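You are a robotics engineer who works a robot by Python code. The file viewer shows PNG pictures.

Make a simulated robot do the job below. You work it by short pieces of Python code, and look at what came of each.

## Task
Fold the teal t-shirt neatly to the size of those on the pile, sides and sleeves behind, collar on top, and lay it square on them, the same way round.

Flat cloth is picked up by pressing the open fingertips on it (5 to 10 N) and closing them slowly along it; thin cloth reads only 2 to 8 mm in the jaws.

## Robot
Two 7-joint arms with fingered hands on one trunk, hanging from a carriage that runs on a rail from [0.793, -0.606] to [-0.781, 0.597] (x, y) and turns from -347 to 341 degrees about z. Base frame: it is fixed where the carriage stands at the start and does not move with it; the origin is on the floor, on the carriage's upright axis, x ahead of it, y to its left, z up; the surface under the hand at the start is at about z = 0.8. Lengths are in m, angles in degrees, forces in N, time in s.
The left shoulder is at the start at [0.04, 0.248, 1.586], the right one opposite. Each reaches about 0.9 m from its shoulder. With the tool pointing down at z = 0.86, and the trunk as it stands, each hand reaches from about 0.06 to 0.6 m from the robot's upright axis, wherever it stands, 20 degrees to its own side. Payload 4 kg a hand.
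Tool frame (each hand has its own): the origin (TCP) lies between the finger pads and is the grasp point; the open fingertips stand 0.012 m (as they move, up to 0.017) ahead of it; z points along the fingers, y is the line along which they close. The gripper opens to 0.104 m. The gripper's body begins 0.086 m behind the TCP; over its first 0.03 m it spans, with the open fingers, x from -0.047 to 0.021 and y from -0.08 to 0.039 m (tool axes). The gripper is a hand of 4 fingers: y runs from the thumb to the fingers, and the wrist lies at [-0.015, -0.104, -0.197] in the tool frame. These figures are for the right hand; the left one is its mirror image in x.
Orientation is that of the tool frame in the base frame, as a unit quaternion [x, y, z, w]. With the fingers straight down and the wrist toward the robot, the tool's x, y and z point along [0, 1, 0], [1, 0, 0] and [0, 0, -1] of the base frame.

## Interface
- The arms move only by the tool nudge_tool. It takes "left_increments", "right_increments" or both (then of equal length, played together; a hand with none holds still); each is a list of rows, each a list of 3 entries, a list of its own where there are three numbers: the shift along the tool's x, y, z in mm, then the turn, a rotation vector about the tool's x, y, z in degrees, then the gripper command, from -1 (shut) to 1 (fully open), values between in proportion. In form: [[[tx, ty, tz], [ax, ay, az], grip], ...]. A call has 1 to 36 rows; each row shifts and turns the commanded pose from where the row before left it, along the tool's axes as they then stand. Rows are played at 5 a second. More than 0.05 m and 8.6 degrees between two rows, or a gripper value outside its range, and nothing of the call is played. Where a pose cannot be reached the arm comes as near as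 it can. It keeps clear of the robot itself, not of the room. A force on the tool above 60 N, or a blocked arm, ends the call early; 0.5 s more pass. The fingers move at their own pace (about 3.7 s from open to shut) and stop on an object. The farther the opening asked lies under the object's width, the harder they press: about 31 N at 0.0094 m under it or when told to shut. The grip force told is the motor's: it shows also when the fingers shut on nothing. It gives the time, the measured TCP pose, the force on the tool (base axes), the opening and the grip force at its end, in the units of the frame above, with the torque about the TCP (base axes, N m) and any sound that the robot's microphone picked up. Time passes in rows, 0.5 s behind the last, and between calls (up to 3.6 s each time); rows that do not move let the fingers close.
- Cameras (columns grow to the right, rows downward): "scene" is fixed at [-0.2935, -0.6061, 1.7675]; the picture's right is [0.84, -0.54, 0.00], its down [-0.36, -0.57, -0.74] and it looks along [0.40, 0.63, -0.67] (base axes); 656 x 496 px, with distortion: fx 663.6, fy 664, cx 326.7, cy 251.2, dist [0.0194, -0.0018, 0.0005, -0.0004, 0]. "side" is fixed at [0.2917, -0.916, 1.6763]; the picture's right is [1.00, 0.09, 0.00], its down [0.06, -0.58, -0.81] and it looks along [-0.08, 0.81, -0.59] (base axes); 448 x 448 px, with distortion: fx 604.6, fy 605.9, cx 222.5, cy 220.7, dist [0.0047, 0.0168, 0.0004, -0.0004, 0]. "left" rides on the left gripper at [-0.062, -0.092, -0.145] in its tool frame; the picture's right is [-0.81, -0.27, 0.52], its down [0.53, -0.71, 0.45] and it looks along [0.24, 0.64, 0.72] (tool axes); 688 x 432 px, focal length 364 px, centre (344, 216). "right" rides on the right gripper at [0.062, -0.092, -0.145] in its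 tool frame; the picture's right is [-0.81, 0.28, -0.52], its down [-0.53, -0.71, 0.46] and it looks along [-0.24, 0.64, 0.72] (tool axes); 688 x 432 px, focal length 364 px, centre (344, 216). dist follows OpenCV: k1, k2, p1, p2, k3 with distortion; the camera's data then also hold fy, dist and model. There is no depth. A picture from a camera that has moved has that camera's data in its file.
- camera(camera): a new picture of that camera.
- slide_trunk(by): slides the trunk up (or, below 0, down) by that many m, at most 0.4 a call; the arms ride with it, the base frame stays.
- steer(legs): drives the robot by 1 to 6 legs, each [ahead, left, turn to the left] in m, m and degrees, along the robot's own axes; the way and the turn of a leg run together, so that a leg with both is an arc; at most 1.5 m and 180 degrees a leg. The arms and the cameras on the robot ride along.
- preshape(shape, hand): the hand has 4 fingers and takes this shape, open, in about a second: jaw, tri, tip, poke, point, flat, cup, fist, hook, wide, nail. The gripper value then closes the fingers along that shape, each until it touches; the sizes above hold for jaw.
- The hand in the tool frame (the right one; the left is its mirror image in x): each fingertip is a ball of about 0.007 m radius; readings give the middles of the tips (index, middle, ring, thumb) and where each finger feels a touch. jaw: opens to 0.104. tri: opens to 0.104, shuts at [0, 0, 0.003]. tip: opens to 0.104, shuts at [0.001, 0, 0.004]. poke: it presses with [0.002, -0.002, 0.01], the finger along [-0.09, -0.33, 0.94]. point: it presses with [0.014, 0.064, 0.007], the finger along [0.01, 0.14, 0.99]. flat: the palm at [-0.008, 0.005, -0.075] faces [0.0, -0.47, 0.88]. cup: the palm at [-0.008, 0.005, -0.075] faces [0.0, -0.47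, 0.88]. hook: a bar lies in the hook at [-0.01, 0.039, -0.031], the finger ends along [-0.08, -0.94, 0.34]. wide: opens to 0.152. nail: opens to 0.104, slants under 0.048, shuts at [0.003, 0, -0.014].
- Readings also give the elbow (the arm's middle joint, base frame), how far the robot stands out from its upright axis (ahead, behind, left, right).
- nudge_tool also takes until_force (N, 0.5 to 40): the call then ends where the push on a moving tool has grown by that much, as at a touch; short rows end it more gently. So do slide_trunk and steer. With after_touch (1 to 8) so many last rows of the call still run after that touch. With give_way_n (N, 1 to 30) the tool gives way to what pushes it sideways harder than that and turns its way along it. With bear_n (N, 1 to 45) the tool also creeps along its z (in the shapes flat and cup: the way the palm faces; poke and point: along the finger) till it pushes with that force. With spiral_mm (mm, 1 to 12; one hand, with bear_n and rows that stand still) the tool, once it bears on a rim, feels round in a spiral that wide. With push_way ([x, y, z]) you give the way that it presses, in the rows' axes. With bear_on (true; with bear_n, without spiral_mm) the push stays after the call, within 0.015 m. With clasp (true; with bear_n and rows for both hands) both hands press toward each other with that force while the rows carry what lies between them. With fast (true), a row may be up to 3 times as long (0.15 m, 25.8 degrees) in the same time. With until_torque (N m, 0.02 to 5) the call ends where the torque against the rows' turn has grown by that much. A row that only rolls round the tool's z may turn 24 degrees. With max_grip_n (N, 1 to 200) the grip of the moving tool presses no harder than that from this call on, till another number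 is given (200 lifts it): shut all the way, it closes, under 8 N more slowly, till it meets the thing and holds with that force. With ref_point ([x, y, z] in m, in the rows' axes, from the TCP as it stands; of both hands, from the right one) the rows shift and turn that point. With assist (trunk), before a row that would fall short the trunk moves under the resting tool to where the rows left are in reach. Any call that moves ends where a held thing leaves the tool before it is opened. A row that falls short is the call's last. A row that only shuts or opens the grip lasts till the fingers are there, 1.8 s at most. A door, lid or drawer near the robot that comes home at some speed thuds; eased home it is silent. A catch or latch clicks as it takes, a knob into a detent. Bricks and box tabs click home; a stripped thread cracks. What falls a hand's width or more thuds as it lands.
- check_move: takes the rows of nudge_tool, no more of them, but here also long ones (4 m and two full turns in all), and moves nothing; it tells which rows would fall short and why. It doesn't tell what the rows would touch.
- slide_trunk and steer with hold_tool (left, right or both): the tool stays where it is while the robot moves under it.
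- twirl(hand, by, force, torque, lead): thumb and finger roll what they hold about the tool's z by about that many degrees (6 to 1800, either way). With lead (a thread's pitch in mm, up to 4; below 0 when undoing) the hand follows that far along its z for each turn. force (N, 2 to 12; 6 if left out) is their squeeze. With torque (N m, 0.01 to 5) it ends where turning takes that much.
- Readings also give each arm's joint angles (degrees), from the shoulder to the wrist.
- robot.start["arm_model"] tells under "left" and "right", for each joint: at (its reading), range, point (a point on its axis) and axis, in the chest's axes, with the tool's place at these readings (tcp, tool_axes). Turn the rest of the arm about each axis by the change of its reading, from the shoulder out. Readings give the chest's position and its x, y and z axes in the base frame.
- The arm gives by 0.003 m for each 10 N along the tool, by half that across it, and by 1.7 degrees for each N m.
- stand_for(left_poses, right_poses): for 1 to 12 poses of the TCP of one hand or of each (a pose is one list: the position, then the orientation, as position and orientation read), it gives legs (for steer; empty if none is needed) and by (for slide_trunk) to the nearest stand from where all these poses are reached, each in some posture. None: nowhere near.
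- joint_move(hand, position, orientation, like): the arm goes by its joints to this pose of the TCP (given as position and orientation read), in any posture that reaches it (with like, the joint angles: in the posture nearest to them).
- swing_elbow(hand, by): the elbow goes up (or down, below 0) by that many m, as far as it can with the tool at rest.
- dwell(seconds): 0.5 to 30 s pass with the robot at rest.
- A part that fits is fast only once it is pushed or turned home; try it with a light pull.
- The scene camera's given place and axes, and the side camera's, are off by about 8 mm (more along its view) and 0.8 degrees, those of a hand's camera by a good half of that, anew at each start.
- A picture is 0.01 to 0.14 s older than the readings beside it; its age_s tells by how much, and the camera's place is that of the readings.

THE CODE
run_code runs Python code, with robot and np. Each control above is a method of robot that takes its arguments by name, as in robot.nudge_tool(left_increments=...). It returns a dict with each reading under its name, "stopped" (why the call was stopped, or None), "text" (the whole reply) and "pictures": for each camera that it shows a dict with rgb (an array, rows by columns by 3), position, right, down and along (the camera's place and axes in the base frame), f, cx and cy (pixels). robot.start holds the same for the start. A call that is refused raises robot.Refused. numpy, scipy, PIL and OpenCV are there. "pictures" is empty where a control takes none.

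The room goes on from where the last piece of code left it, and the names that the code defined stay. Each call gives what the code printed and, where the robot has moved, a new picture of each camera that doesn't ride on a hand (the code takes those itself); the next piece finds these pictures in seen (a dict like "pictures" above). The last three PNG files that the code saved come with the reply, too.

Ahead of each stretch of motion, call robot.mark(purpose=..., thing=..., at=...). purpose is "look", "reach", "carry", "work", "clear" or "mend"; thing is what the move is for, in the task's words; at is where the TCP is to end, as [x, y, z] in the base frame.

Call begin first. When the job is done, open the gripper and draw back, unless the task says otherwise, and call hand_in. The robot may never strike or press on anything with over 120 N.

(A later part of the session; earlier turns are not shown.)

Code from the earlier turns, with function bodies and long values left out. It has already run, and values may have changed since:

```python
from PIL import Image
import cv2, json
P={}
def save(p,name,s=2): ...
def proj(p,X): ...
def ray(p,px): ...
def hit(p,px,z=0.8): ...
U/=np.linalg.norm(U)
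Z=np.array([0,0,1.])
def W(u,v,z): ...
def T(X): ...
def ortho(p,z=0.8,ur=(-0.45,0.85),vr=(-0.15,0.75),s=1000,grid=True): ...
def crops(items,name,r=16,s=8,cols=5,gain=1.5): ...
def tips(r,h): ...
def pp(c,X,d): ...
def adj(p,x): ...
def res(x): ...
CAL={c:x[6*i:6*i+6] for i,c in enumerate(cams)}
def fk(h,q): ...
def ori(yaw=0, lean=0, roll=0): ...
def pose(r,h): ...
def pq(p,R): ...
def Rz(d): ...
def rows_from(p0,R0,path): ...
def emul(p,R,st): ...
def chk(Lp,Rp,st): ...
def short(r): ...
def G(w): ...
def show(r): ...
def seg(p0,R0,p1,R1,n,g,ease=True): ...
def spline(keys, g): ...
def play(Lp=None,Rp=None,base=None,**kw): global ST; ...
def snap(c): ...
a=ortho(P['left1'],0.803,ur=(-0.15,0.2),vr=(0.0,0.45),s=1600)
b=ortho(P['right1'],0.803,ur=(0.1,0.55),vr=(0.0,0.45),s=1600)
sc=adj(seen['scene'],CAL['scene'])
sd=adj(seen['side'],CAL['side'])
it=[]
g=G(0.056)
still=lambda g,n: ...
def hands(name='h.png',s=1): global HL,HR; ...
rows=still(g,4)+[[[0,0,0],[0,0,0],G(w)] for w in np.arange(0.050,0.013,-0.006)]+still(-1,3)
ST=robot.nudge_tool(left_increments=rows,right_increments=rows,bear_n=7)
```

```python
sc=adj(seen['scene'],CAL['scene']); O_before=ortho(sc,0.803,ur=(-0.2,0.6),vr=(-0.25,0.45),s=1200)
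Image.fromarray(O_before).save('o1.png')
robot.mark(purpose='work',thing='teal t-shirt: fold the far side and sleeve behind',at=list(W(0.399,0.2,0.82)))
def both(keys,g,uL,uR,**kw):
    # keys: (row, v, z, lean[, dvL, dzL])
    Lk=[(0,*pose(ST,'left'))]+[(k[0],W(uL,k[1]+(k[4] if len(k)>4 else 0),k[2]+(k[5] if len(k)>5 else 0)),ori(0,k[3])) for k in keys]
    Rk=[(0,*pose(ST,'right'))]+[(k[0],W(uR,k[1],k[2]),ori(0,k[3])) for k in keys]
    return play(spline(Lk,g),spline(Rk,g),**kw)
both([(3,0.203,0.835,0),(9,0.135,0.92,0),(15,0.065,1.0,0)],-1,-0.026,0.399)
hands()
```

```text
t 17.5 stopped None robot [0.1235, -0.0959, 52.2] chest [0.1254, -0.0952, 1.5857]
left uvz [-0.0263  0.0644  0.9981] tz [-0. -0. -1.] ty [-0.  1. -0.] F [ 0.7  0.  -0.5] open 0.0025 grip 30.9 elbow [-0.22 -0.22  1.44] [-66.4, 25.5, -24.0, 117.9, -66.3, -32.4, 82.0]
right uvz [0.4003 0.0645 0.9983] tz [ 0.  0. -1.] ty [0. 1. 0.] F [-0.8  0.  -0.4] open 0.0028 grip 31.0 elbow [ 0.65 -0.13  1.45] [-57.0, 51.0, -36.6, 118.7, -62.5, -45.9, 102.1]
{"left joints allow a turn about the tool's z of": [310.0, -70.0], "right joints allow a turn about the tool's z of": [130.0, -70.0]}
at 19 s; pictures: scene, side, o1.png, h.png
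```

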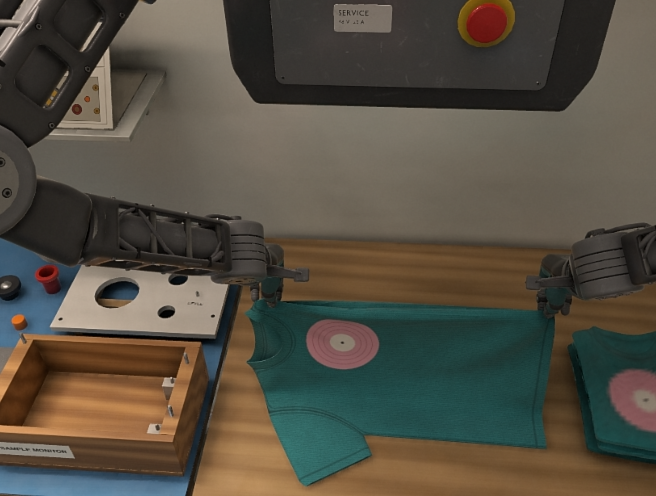

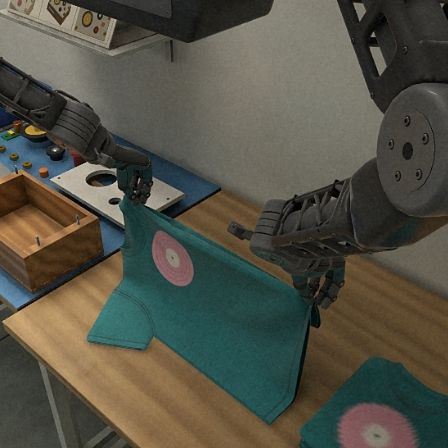

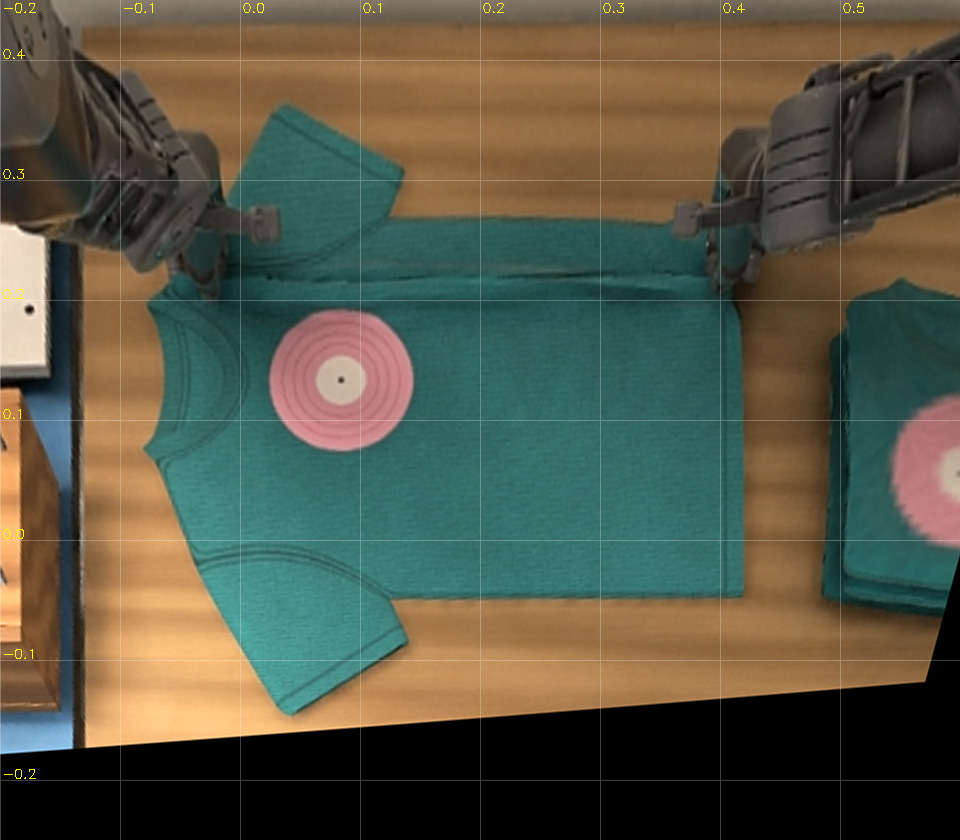

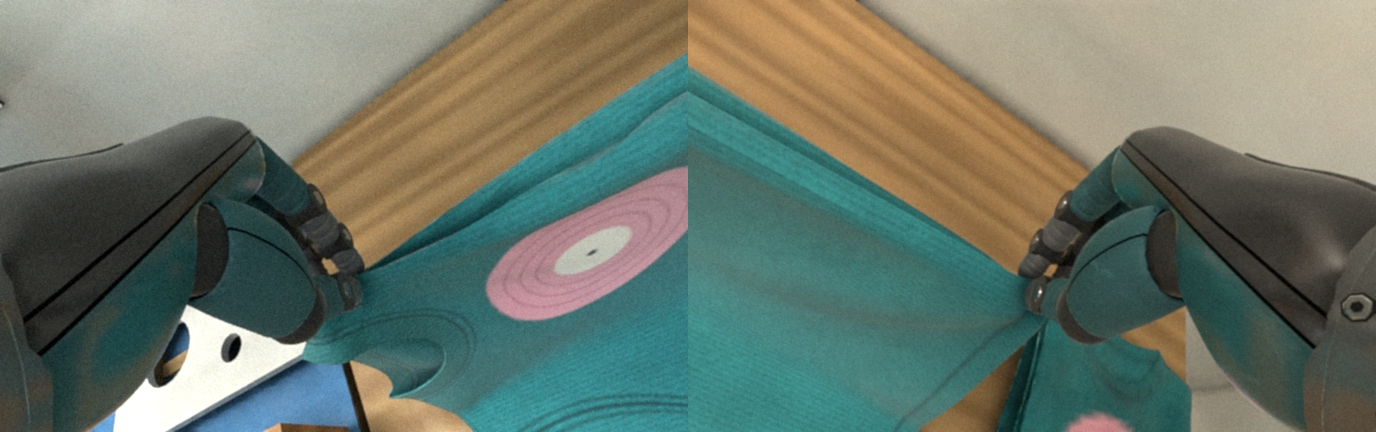

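```python
def zoom(p,box,s,name=None,gain=1.6):
    x0,y0,x1,y1=box
    im=cv2.resize(np.clip(np.asarray(p['rgb'])[y0:y1,x0:x1]*gain,0,255).astype(np.uint8),None,fx=s,fy=s,interpolation=cv2.INTER_CUBIC)
    if name: Image.fromarray(im).save(name)
    return im
zoom(seen['scene'],(230,260,590,496),3.6,'z1.png'); zoom(seen['side'],(70,160,360,440),4,'z2.png')
Image.fromarray(np.hstack([zoom(HL,(280,30,688,380),1.9),zoom(HR,(0,30,408,380),1.9)])).save('z3.png')
print(ST['left_fingertips'],ST['right_fingertips'])
```

```text
[[-0.0075, 0.0113, 0.0044], [0.0115, 0.0106, 0.0022], [0.0269, 0.0044, 0.0008], [-0.0009, -0.0033, 0.0008]] [[0.0065, 0.011, 0.0042], [-0.0116, 0.0088, 0.0027], [-0.027, 0.0049, 0.0012], [-0.0017, -0.0012, -0.0002]]
at 19 s; pictures: z1.png, z2.png, z3.png
```

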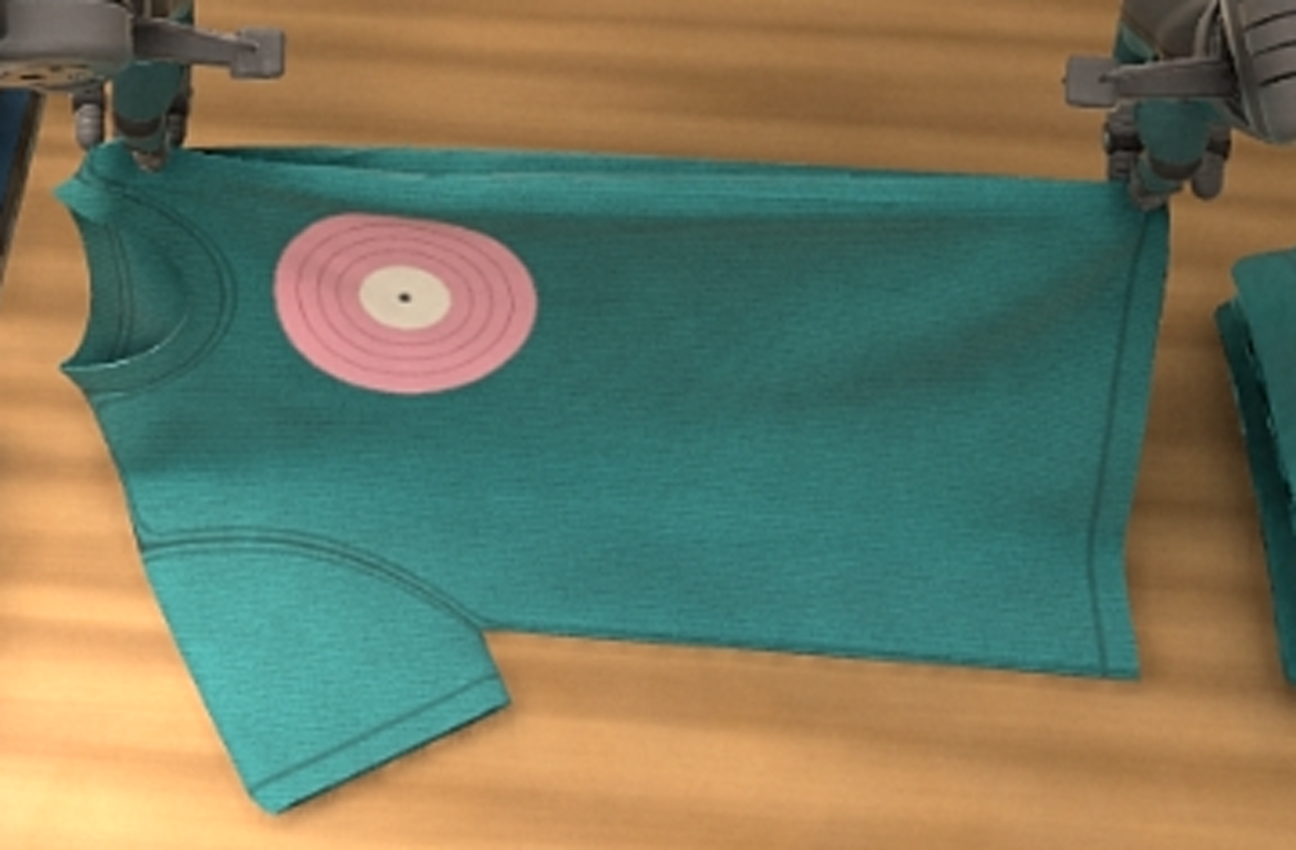

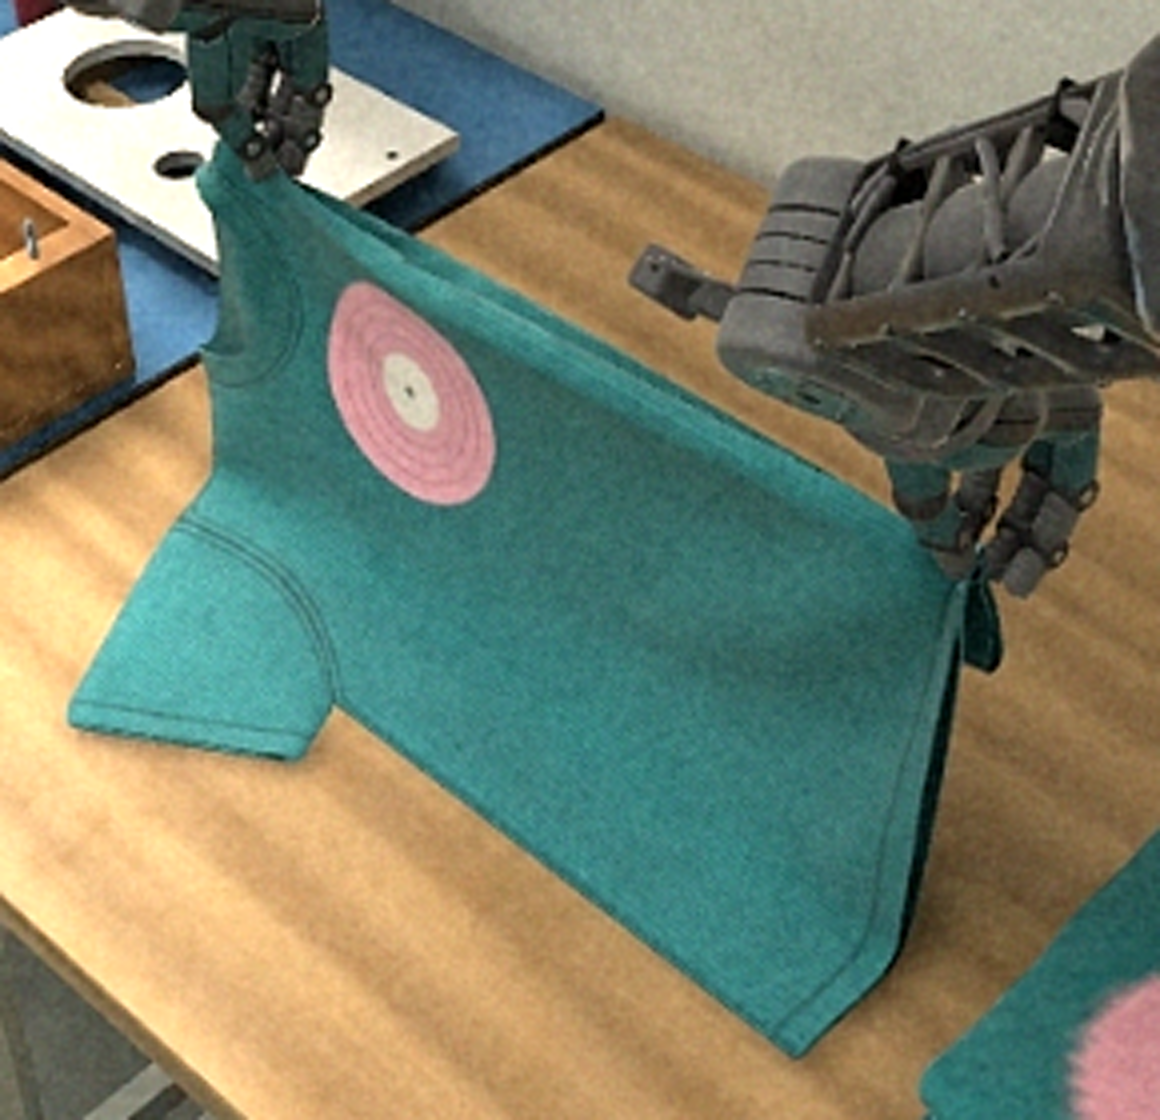

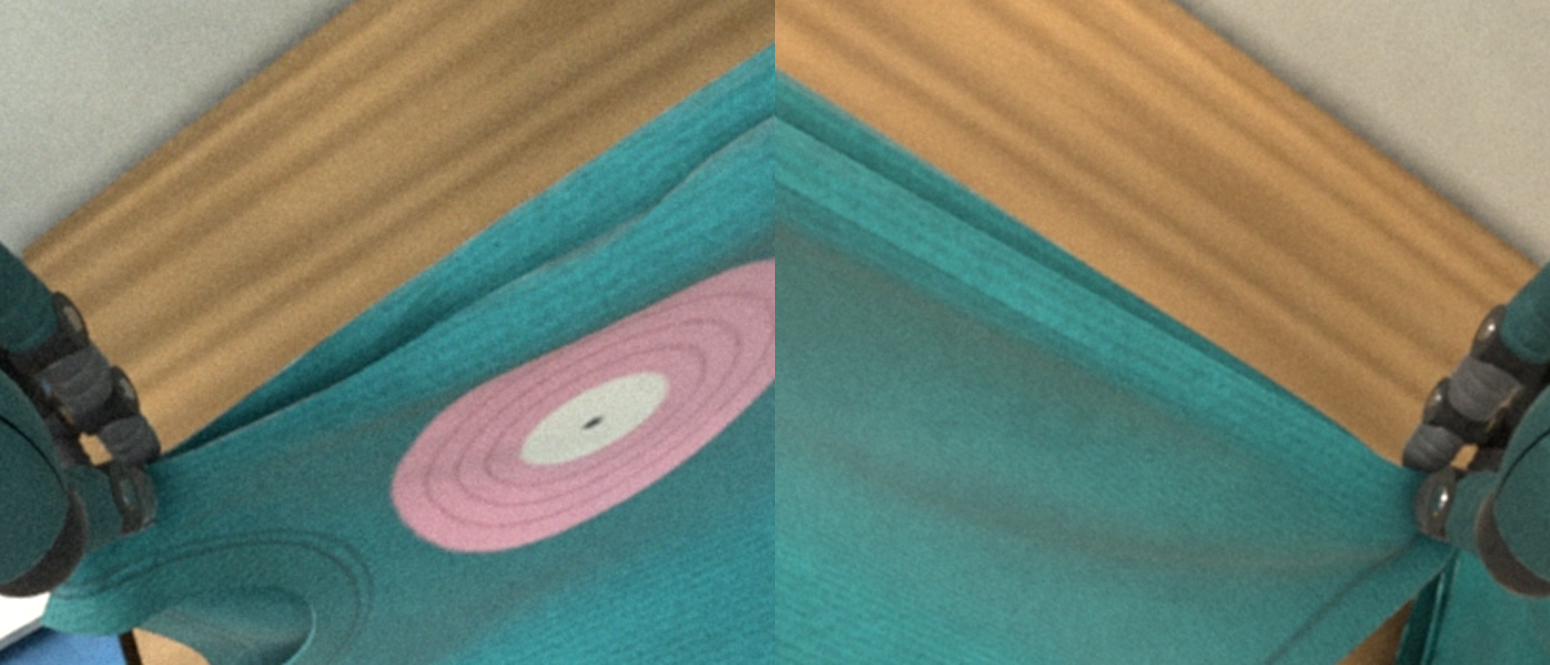

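```python
def tri(lst):
    A=np.zeros((3,3));b=np.zeros(3)
    for p,q in lst:
        d=ray(p,q); M=np.eye(3)-np.outer(d,d); A+=M; b+=M@p['position']
    X=np.linalg.solve(A,b); return T(X),[np.round(proj(p,X)-q,1) for p,q in lst]
def hitplane(p,px,n,c):
    d=ray(p,px); return T(p['position']+d*(c-p['position']@n)/(d@n))
sc=adj(seen['scene'],CAL['scene']); sd=adj(seen['side'],CAL['side'])
a=lambda x,y:(230+x/3.6-.36,260+y/3.6-.36); b=lambda x,y:(70+x/4-.37,160+y/4-.37); l=lambda x,y:(280+x/1.9,30+y/1.9); rr=lambda x,y:((x-775)/1.9,30+y/1.9)
print('print',tri([(sc,a(404,297)),(sd,b(409,391)),(HL,l(593,423))]))
print('collar near tip',tri([(sc,a(62,368)),(sd,b(203,347))]))
print('collar far tip',tri([(sc,a(56,188)),(sd,b(197,178))]))
print('hem near',tri([(sc,a(1139,678)),(sd,b(798,1055))]))
print('flap corner',[hitplane(sd,b(992,670),U,u) for u in (0.41,0.42)])
print('hem top',[hitplane(sd,b(962,590),U,u) for u in (0.41,0.42)])
for nm,q in(('far ridge',l(775,45)),('near ridge',l(775,118)),('print top',l(640,300))):
    print(nm,[hitplane(HL,q,Z,z) for z in(0.98,0.99,1.0)])
for nm,q in(('far ridge',a(600,155)),('near ridge',a(600,176)),('band',a(600,215))):
    print(nm,[hitplane(sc,q,Z,z) for z in(0.98,0.99,1.0)])
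```

```text
print (array([0.0851, 0.0515, 0.9159]), [array([-0.3, -0.7]), array([0.6, 0. ]), array([1.7, 3. ])])
collar near tip (array([-0.0764,  0.0437,  0.8601]), [array([ 0. , -0.9]), array([-0.4,  0.6])])
collar far tip (array([-0.0695,  0.0513,  0.9737]), [array([-0.,  1.]), array([ 0.4, -0.7])])
hem near (array([ 0.4201, -0.0503,  0.804 ]), [array([-0. , -0.1]), array([-0.1,  0.1])])
flap corner [array([0.41  , 0.0857, 0.9219]), array([0.42  , 0.0688, 0.9419])]
hem top [array([0.41  , 0.0548, 0.9911]), array([0.42  , 0.0387, 1.0093])]
far ridge [array([0.1538, 0.0872, 0.98  ]), array([0.1464, 0.0804, 0.99  ]), array([0.139 , 0.0735, 1.    ])]
near ridge [array([0.1402, 0.0711, 0.98  ]), array([0.1336, 0.0652, 0.99  ]), array([0.1271, 0.0593, 1.    ])]
print top [array([0.0948, 0.0498, 0.98  ]), array([0.0911, 0.0453, 0.99  ]), array([0.0875, 0.0407, 1.    ])]
far ridge [array([0.1709, 0.0845, 0.98  ]), array([0.1705, 0.0751, 0.99  ]), array([0.17  , 0.0657, 1.    ])]
near ridge [array([0.171 , 0.0718, 0.98  ]), array([0.1706, 0.0626, 0.99  ]), array([0.1701, 0.0533, 1.    ])]
band [array([0.1712, 0.0489, 0.98  ]), array([0.1707, 0.0399, 0.99  ]), array([0.1703, 0.0309, 1.    ])]
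at 19 s; pictures: none, as the robot has not moved
```

```python
both([(4,0.078,0.965,0),(9,0.112,0.915,6),(14,0.152,0.865,13),(19,0.195,0.836,20),(23,0.220,0.824,24)],-1,-0.026,0.399)
hands()
def top(name='o1.png',z=0.806,ur=(-0.15,0.55),vr=(-0.2,0.35),s=1100):
    global sc,sd
    sc,sd=snap('scene'),snap('side')
    Image.fromarray(np.hstack([ortho(sc,z,ur=ur,vr=vr,s=s),ortho(sd,z,ur=ur,vr=vr,s=s)])).save(name)
top()
```

```text
t 24.4 stopped None robot [0.1235, -0.0959, 52.2] chest [0.1254, -0.0951, 1.5859]
left uvz [-0.0264  0.219   0.8233] tz [ 0.   -0.41 -0.91] ty [ 0.    0.91 -0.41] F [ 0.4 -0.5 -0.2] open 0.0025 grip 31.4 elbow [-0.2  -0.    1.28] [-12.4, 23.8, -41.3, 77.4, -0.2, -43.4, 47.1]
right uvz [0.3986 0.2195 0.8237] tz [ 0.   -0.41 -0.91] ty [-0.    0.91 -0.41] F [-1.  -0.1  0.3] open 0.0028 grip 30.6 elbow [0.58 0.04 1.31] [-4.0, 36.4, -56.5, 78.0, 6.6, -38.7, 58.1]
{"left joints allow a turn about the tool's z of": [40.0, -100.0], "right joints allow a turn about the tool's z of": [120.0, -30.0]}
at 24 s; pictures: scene, side, h.png, o1.png
```

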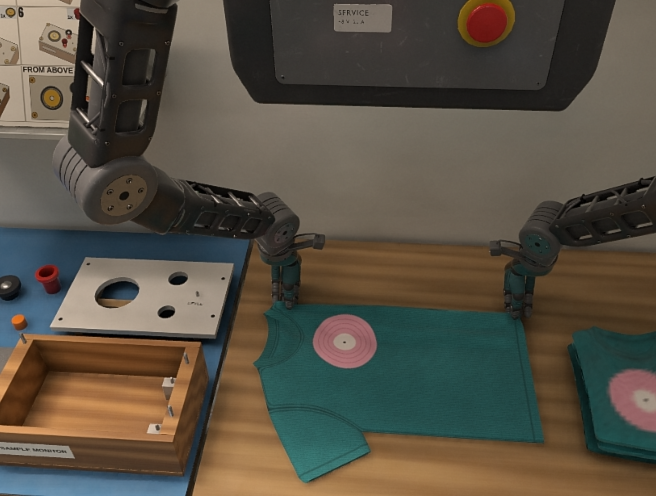

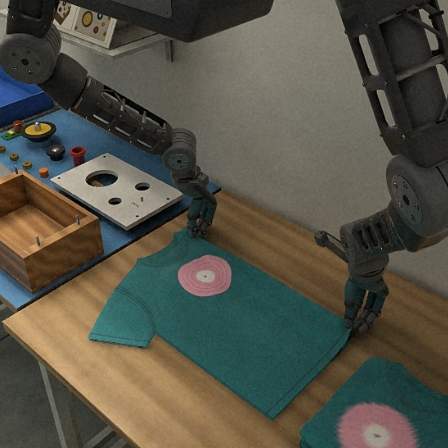

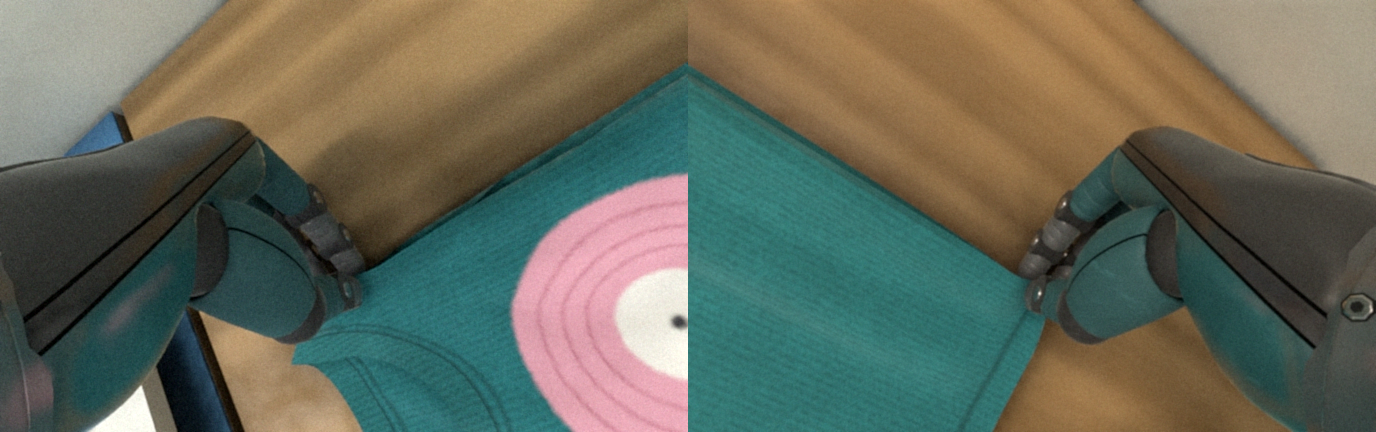

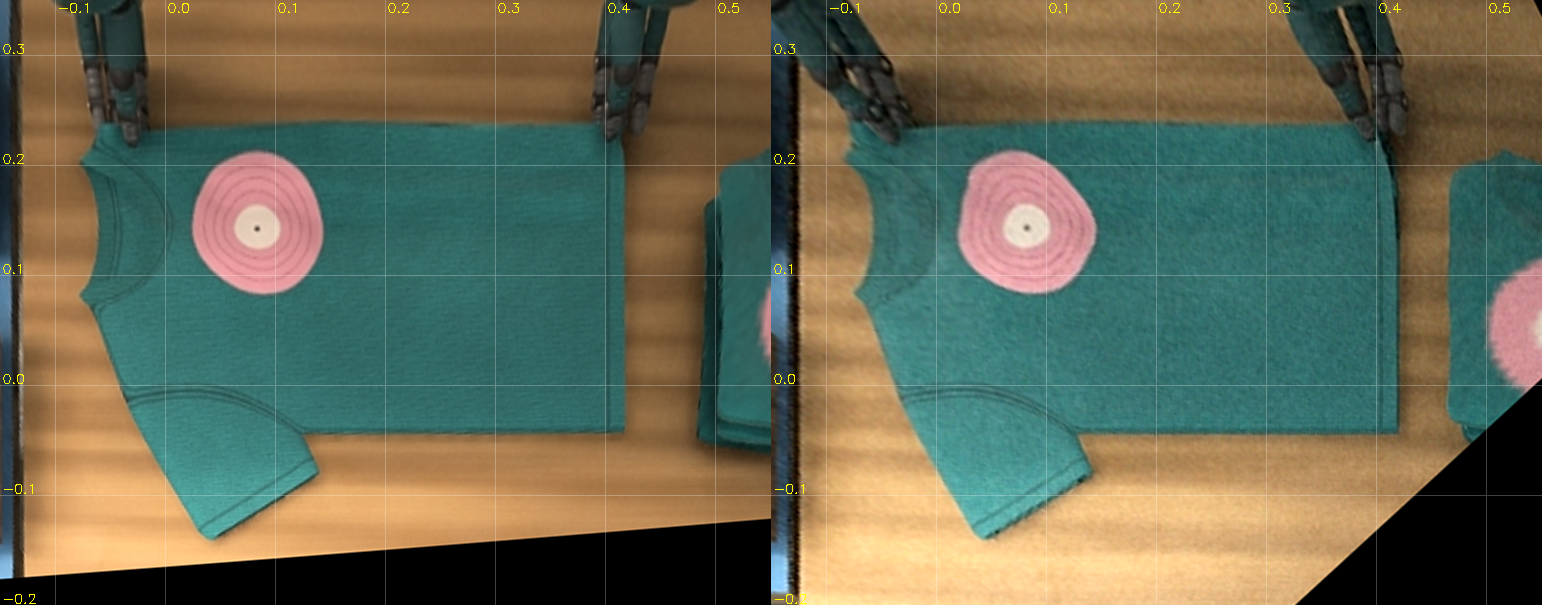

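```python
robot.mark(purpose='clear',thing='teal t-shirt, far fold',at=list(W(0.399,0.235,0.86)))
def gsched(ws): return lambda i:G(ws[min(i-1,len(ws)-1)])
both([(2,0.221,0.824,24),(5,0.224,0.827,24),(9,0.236,0.866,20)],gsched([0.014,0.02,0.026,0.032,0.032]),-0.026,0.399)
hands(); top()
```

```text
t 27.2 stopped None robot [0.1235, -0.0959, 52.2] chest [0.1254, -0.0951, 1.5858]
left uvz [-0.0262  0.2359  0.8653] tz [-0.   -0.34 -0.94] ty [-0.    0.94 -0.34] F [-0.1 -0.1 -0.4] open 0.0319 grip 0.1 elbow [-0.22 -0.01  1.29] [-15.5, 27.6, -40.3, 88.4, -4.3, -47.0, 50.6]
right uvz [0.399  0.2361 0.8655] tz [ 0.   -0.34 -0.94] ty [-0.    0.94 -0.34] F [-0.2 -0.2  0.1] open 0.0313 grip 0.0 elbow [0.6  0.02 1.32] [-7.1, 41.1, -53.6, 88.8, 2.7, -42.4, 61.0]
{"left joints allow a turn about the tool's z of": [50.0, -100.0], "right joints allow a turn about the tool's z of": [170.0, -40.0]}
at 27 s; pictures: scene, side, h.png, o1.png
```

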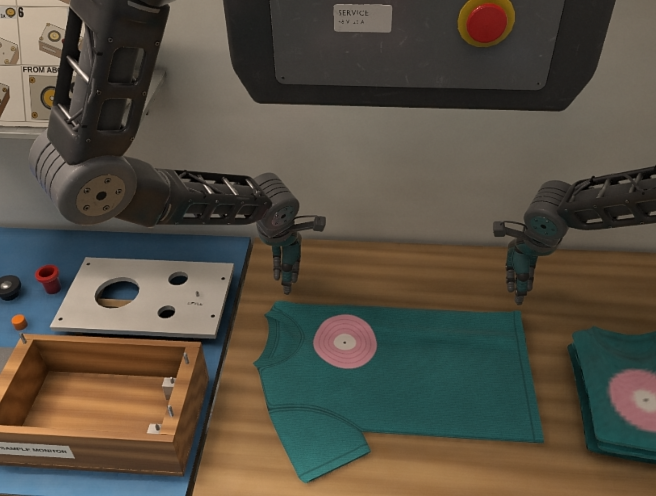

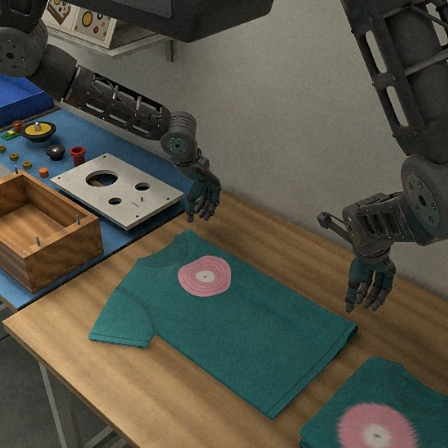

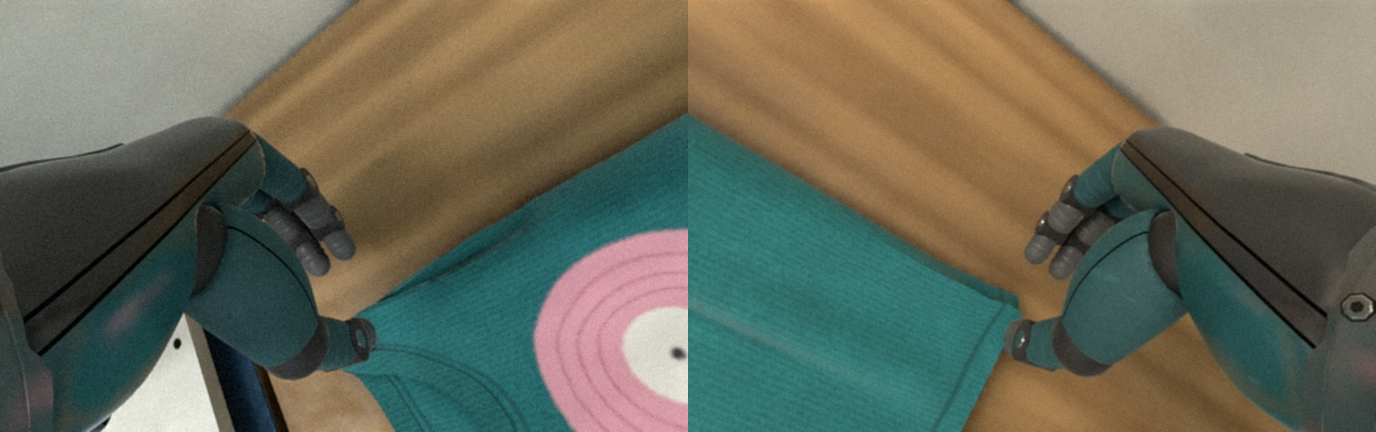

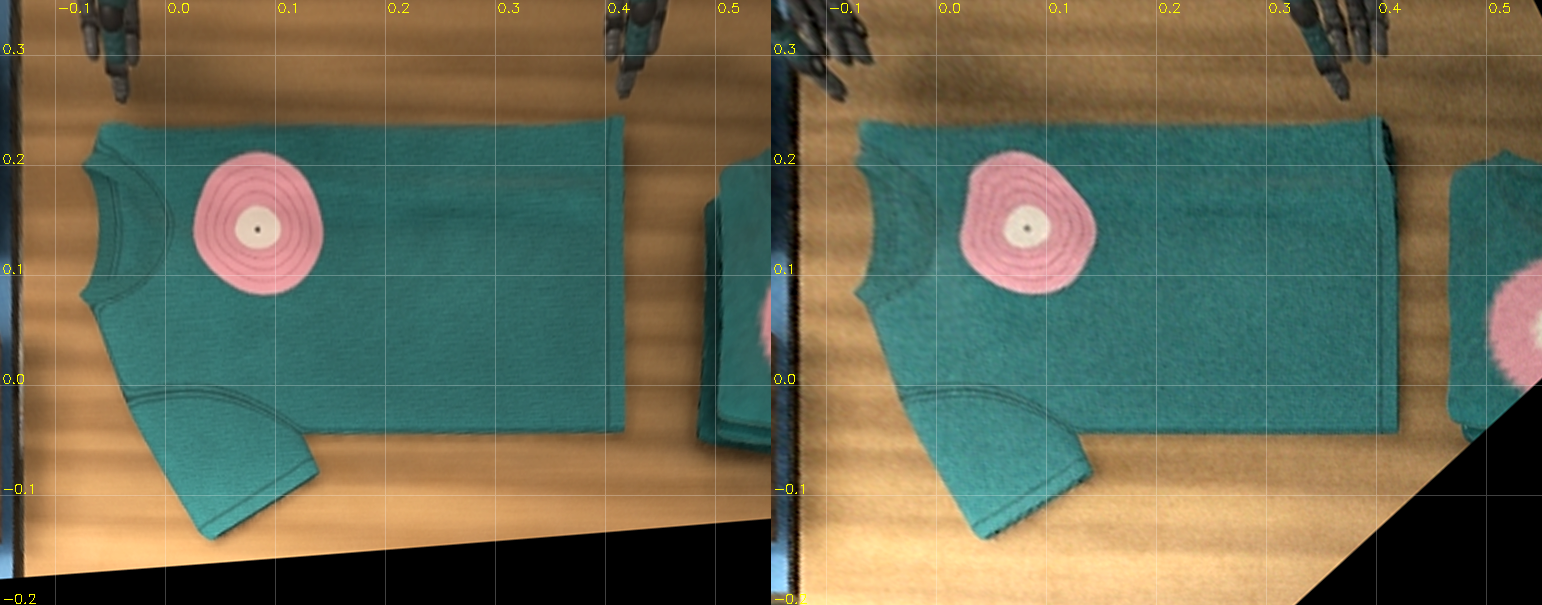

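```python
zoom(sc,(240,280,570,496),4,'z1.png'); zoom(sd,(80,210,380,430),4.4,'z2.png')
Image.fromarray(np.hstack([ortho(HL,0.812,ur=(-0.1,0.17),vr=(0.1,0.28),s=2600),ortho(HR,0.812,ur=(0.17,0.46),vr=(0.1,0.28),s=2600)])).save('z3.png')
def dot(p,q,r=4):
    im=np.asarray(p['rgb']).astype(float).sum(2); x,y=int(round(q[0])),int(round(q[1]))
    w=im[y-r:y+r+1,x-r:x+r+1]; w=np.clip(np.median(w)-w,0,None); w=np.clip(w-0.3*w.max(),0,None)
    yy,xx=np.mgrid[y-r:y+r+1,x-r:x+r+1]; return (float((w*xx).sum()/w.sum()),float((w*yy).sum()/w.sum()))
print(tri([(sc,dot(sc,(344.5,342.5))),(sd,dot(sd,(205,276.5),3))]))
print(tri([(sc,dot(sc,(344.5,342.5))),(sd,dot(sd,(205,276.5),3)),(HL,(678.5,353.5))]))
```

```text
(array([0.0839, 0.141 , 0.8074]), [array([ 0. , -0.3]), array([-0.1,  0.2])])
(array([0.084 , 0.1428, 0.8059]), [array([ 0.1, -0.5]), array([0.5, 0.3]), array([-1. ,  3.4])])
at 27 s; pictures: z1.png, z2.png, z3.png
```

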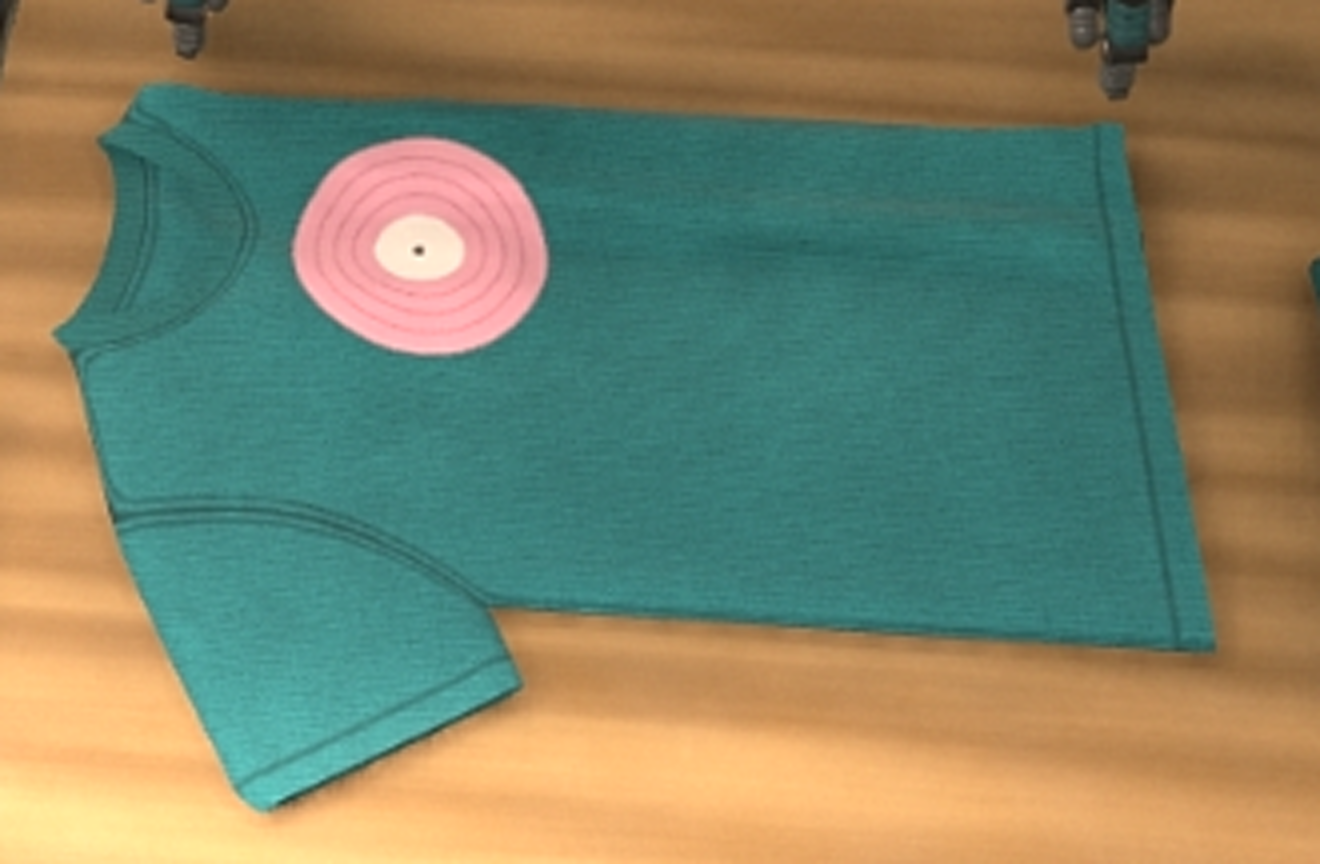

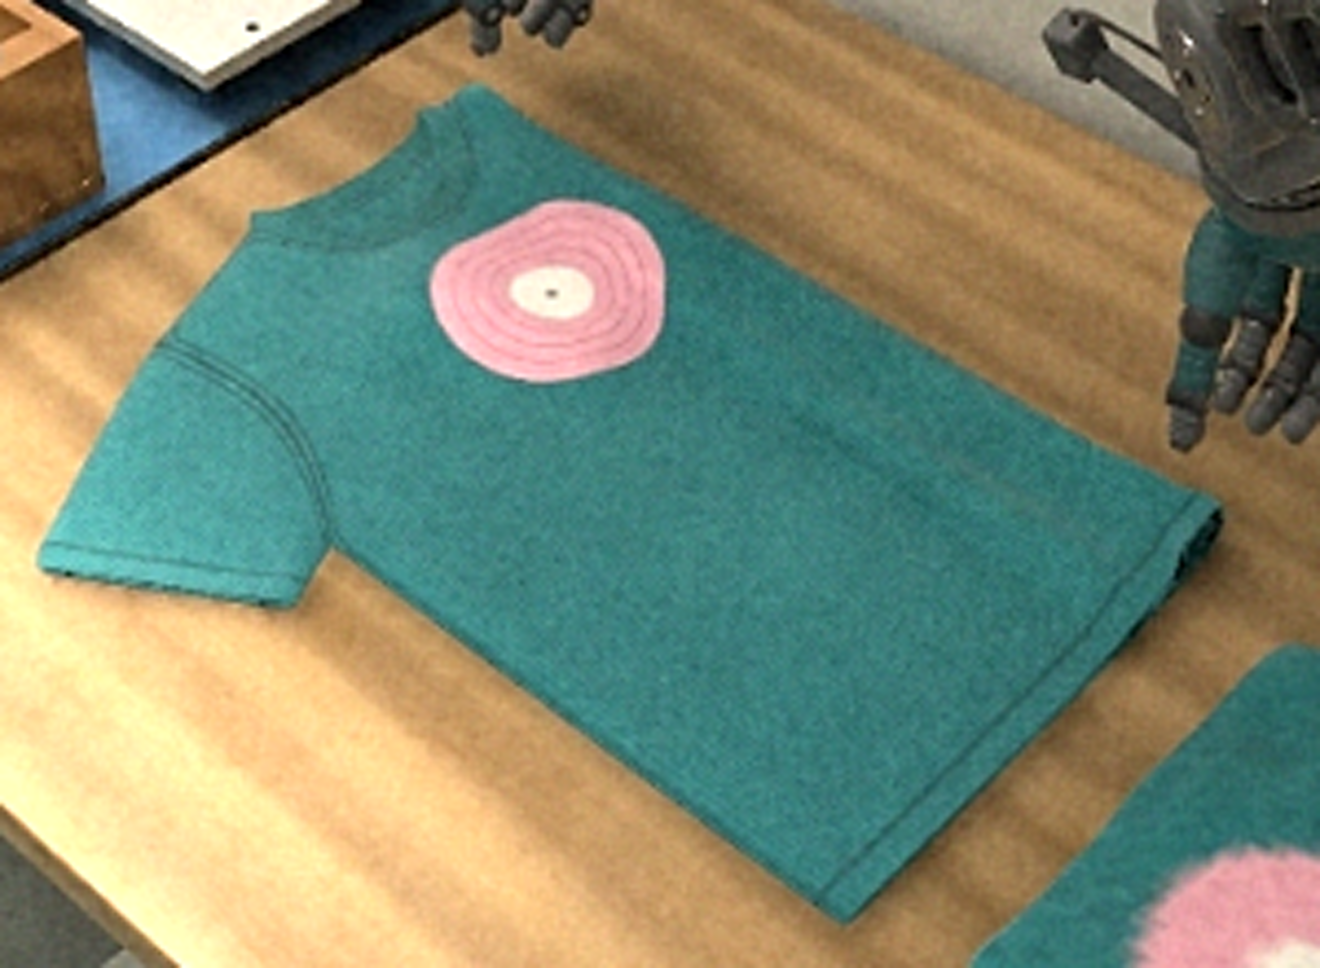

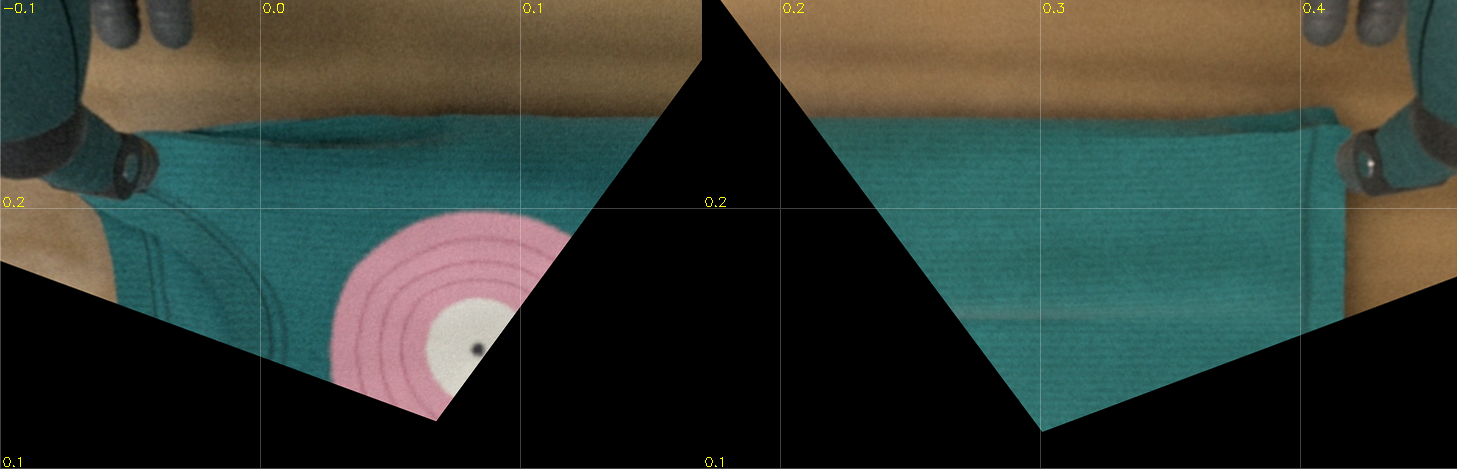

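```python
robot.mark(purpose='reach',thing='teal t-shirt, near side at shoulder and hem',at=list(W(0.398,0.0315,0.812)))
g=G(0.046)
both([(4,0.17,0.872,12),(9,0.055,0.855,2),(11,0.034,0.836,0),(14,0.0315,0.818,0)],g,-0.0215,0.3975)
hands()
Image.fromarray(np.hstack([ortho(HL,0.804,ur=(-0.1,0.17),vr=(-0.06,0.2),s=2400),ortho(HR,0.804,ur=(0.17,0.46),vr=(-0.06,0.2),s=2400)])).save('z3.png')
```

```text
t 30.5 stopped None robot [0.1235, -0.0959, 52.2] chest [0.1254, -0.0951, 1.5857]
left uvz [-0.0213  0.0313  0.8181] tz [ 0.  0. -1.] ty [-0.  1.  0.] F [-0.2  0.1 -0.1] open 0.0456 grip 0.0 elbow [-0.18 -0.14  1.33] [-40.8, 18.1, -36.2, 71.5, -97.7, -32.2, 125.3]
right uvz [0.3978 0.0315 0.8179] tz [ 0. -0. -1.] ty [ 0.  1. -0.] F [-0.3 -0.1  0.2] open 0.0437 grip 0.0 elbow [ 0.55 -0.12  1.34] [-36.5, 29.9, -45.7, 72.7, -89.3, -35.8, 130.6]
{"left joints allow a turn about the tool's z of": [130.0, -70.0], "right joints allow a turn about the tool's z of": [120.0, -130.0]}
at 30 s; pictures: scene, side, h.png, z3.png
```

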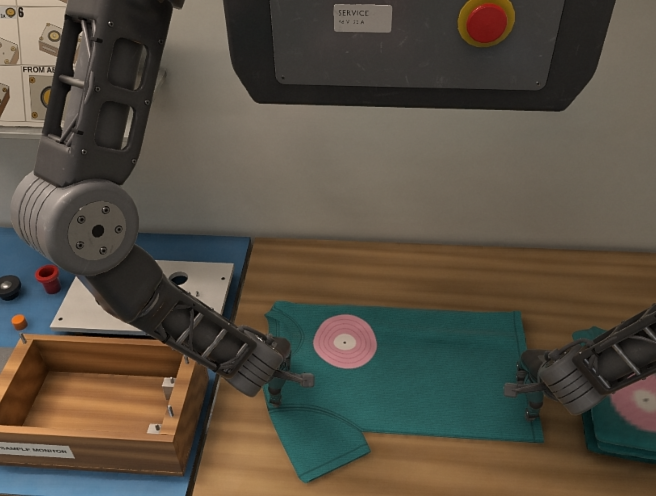

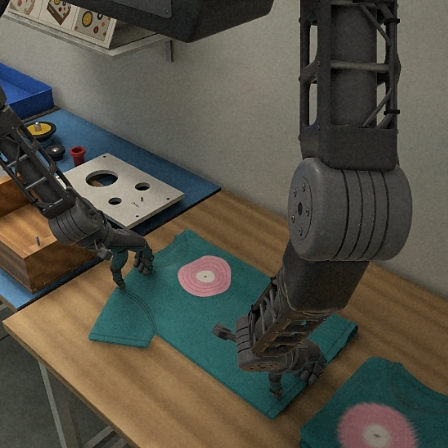

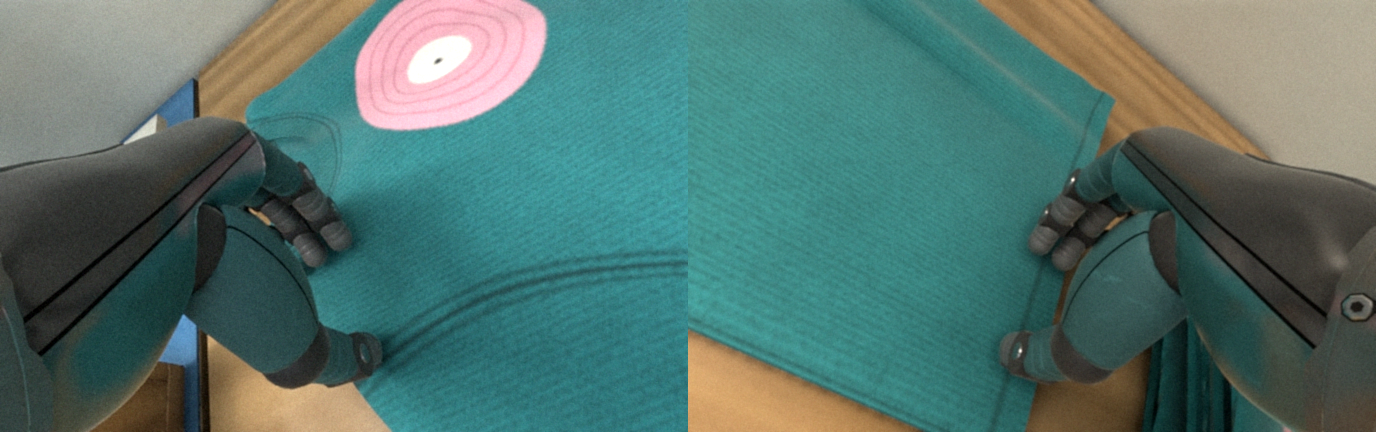

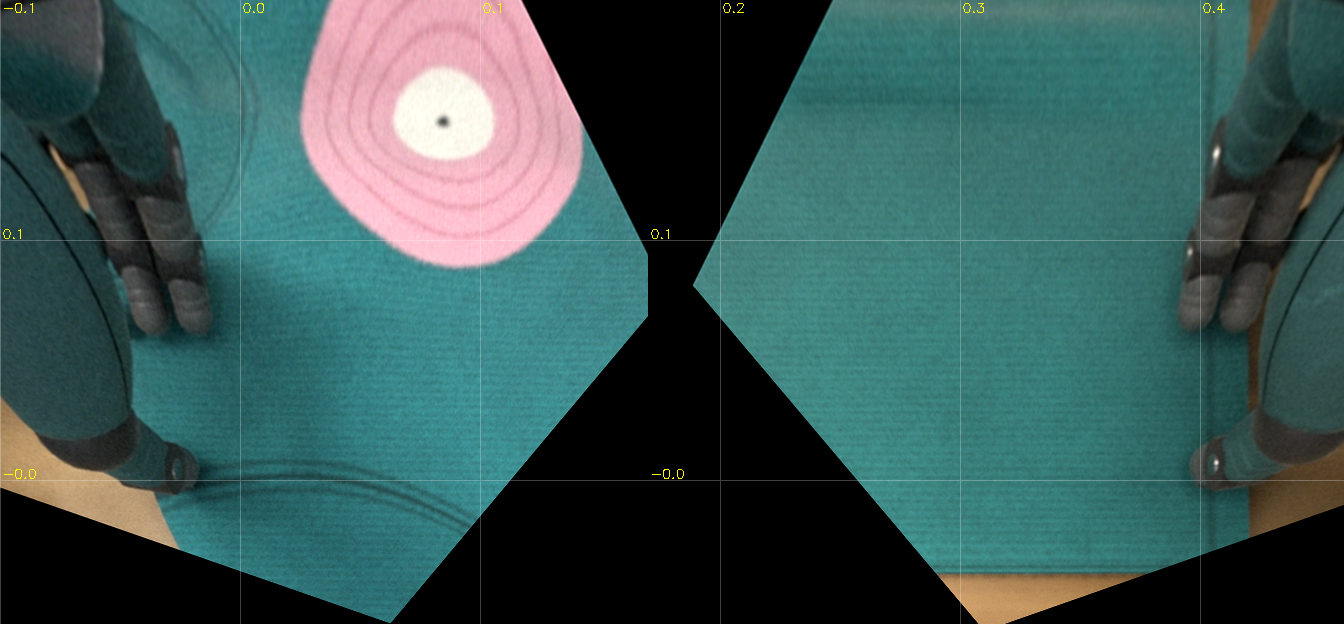

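```python
rows=still(g,7)+[[[0,2.8,0],[0,0,0],G(w)] for w in (0.039,0.0335,0.028,0.0225,0.017)]+[[[0,2.8,0],[0,0,0],-1],[[0,2.0,0],[0,0,0],-1]]+still(-1,2)
ST=robot.nudge_tool(left_increments=rows,right_increments=rows,bear_n=7); show(ST); print(ST['left_fingertips'],ST['right_fingertips'])
hands(); top()
```

```text
t 34.2 stopped None robot [0.1235, -0.0959, 52.2] chest [0.1253, -0.0952, 1.5858]
left uvz [-0.0204  0.0504  0.8128] tz [ 0.01  0.   -1.  ] ty [-0.  1.  0.] F [ 1.2 -0.3  7.4] open 0.0081 grip 31.1 elbow [-0.17 -0.14  1.32] [-38.9, 17.5, -35.7, 70.8, -96.3, -30.7, 123.8]
right uvz [0.3969 0.0513 0.8116] tz [-0.    0.01 -1.  ] ty [0.   1.   0.01] F [-1.8 -0.9  8.2] open 0.0056 grip 30.9 elbow [ 0.54 -0.11  1.33] [-34.3, 29.0, -45.5, 71.2, -89.0, -34.7, 130.4]
{'left_mean force': [-1.18, -0.03, 8.09], 'right_mean force': [-0.82, -0.21, 6.29], "left joints allow a turn about the tool's z of": [130.0, -70.0], "right joints allow a turn about the tool's z of": [120.0, -120.0]}
[[-0.0089, 0.013, 0.0036], [0.0111, 0.0086, 0.0017], [0.0265, 0.0057, 0.0004], [-0.0037, 0.0007, -0.0025]] [[0.0041, 0.0067, 0.0023], [-0.0126, 0.0093, 0.003], [-0.0269, 0.0058, 0.0004], [-0.0011, 0.0062, -0.0036]]
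at 37 s; pictures: scene, side, h.png, o1.png
```

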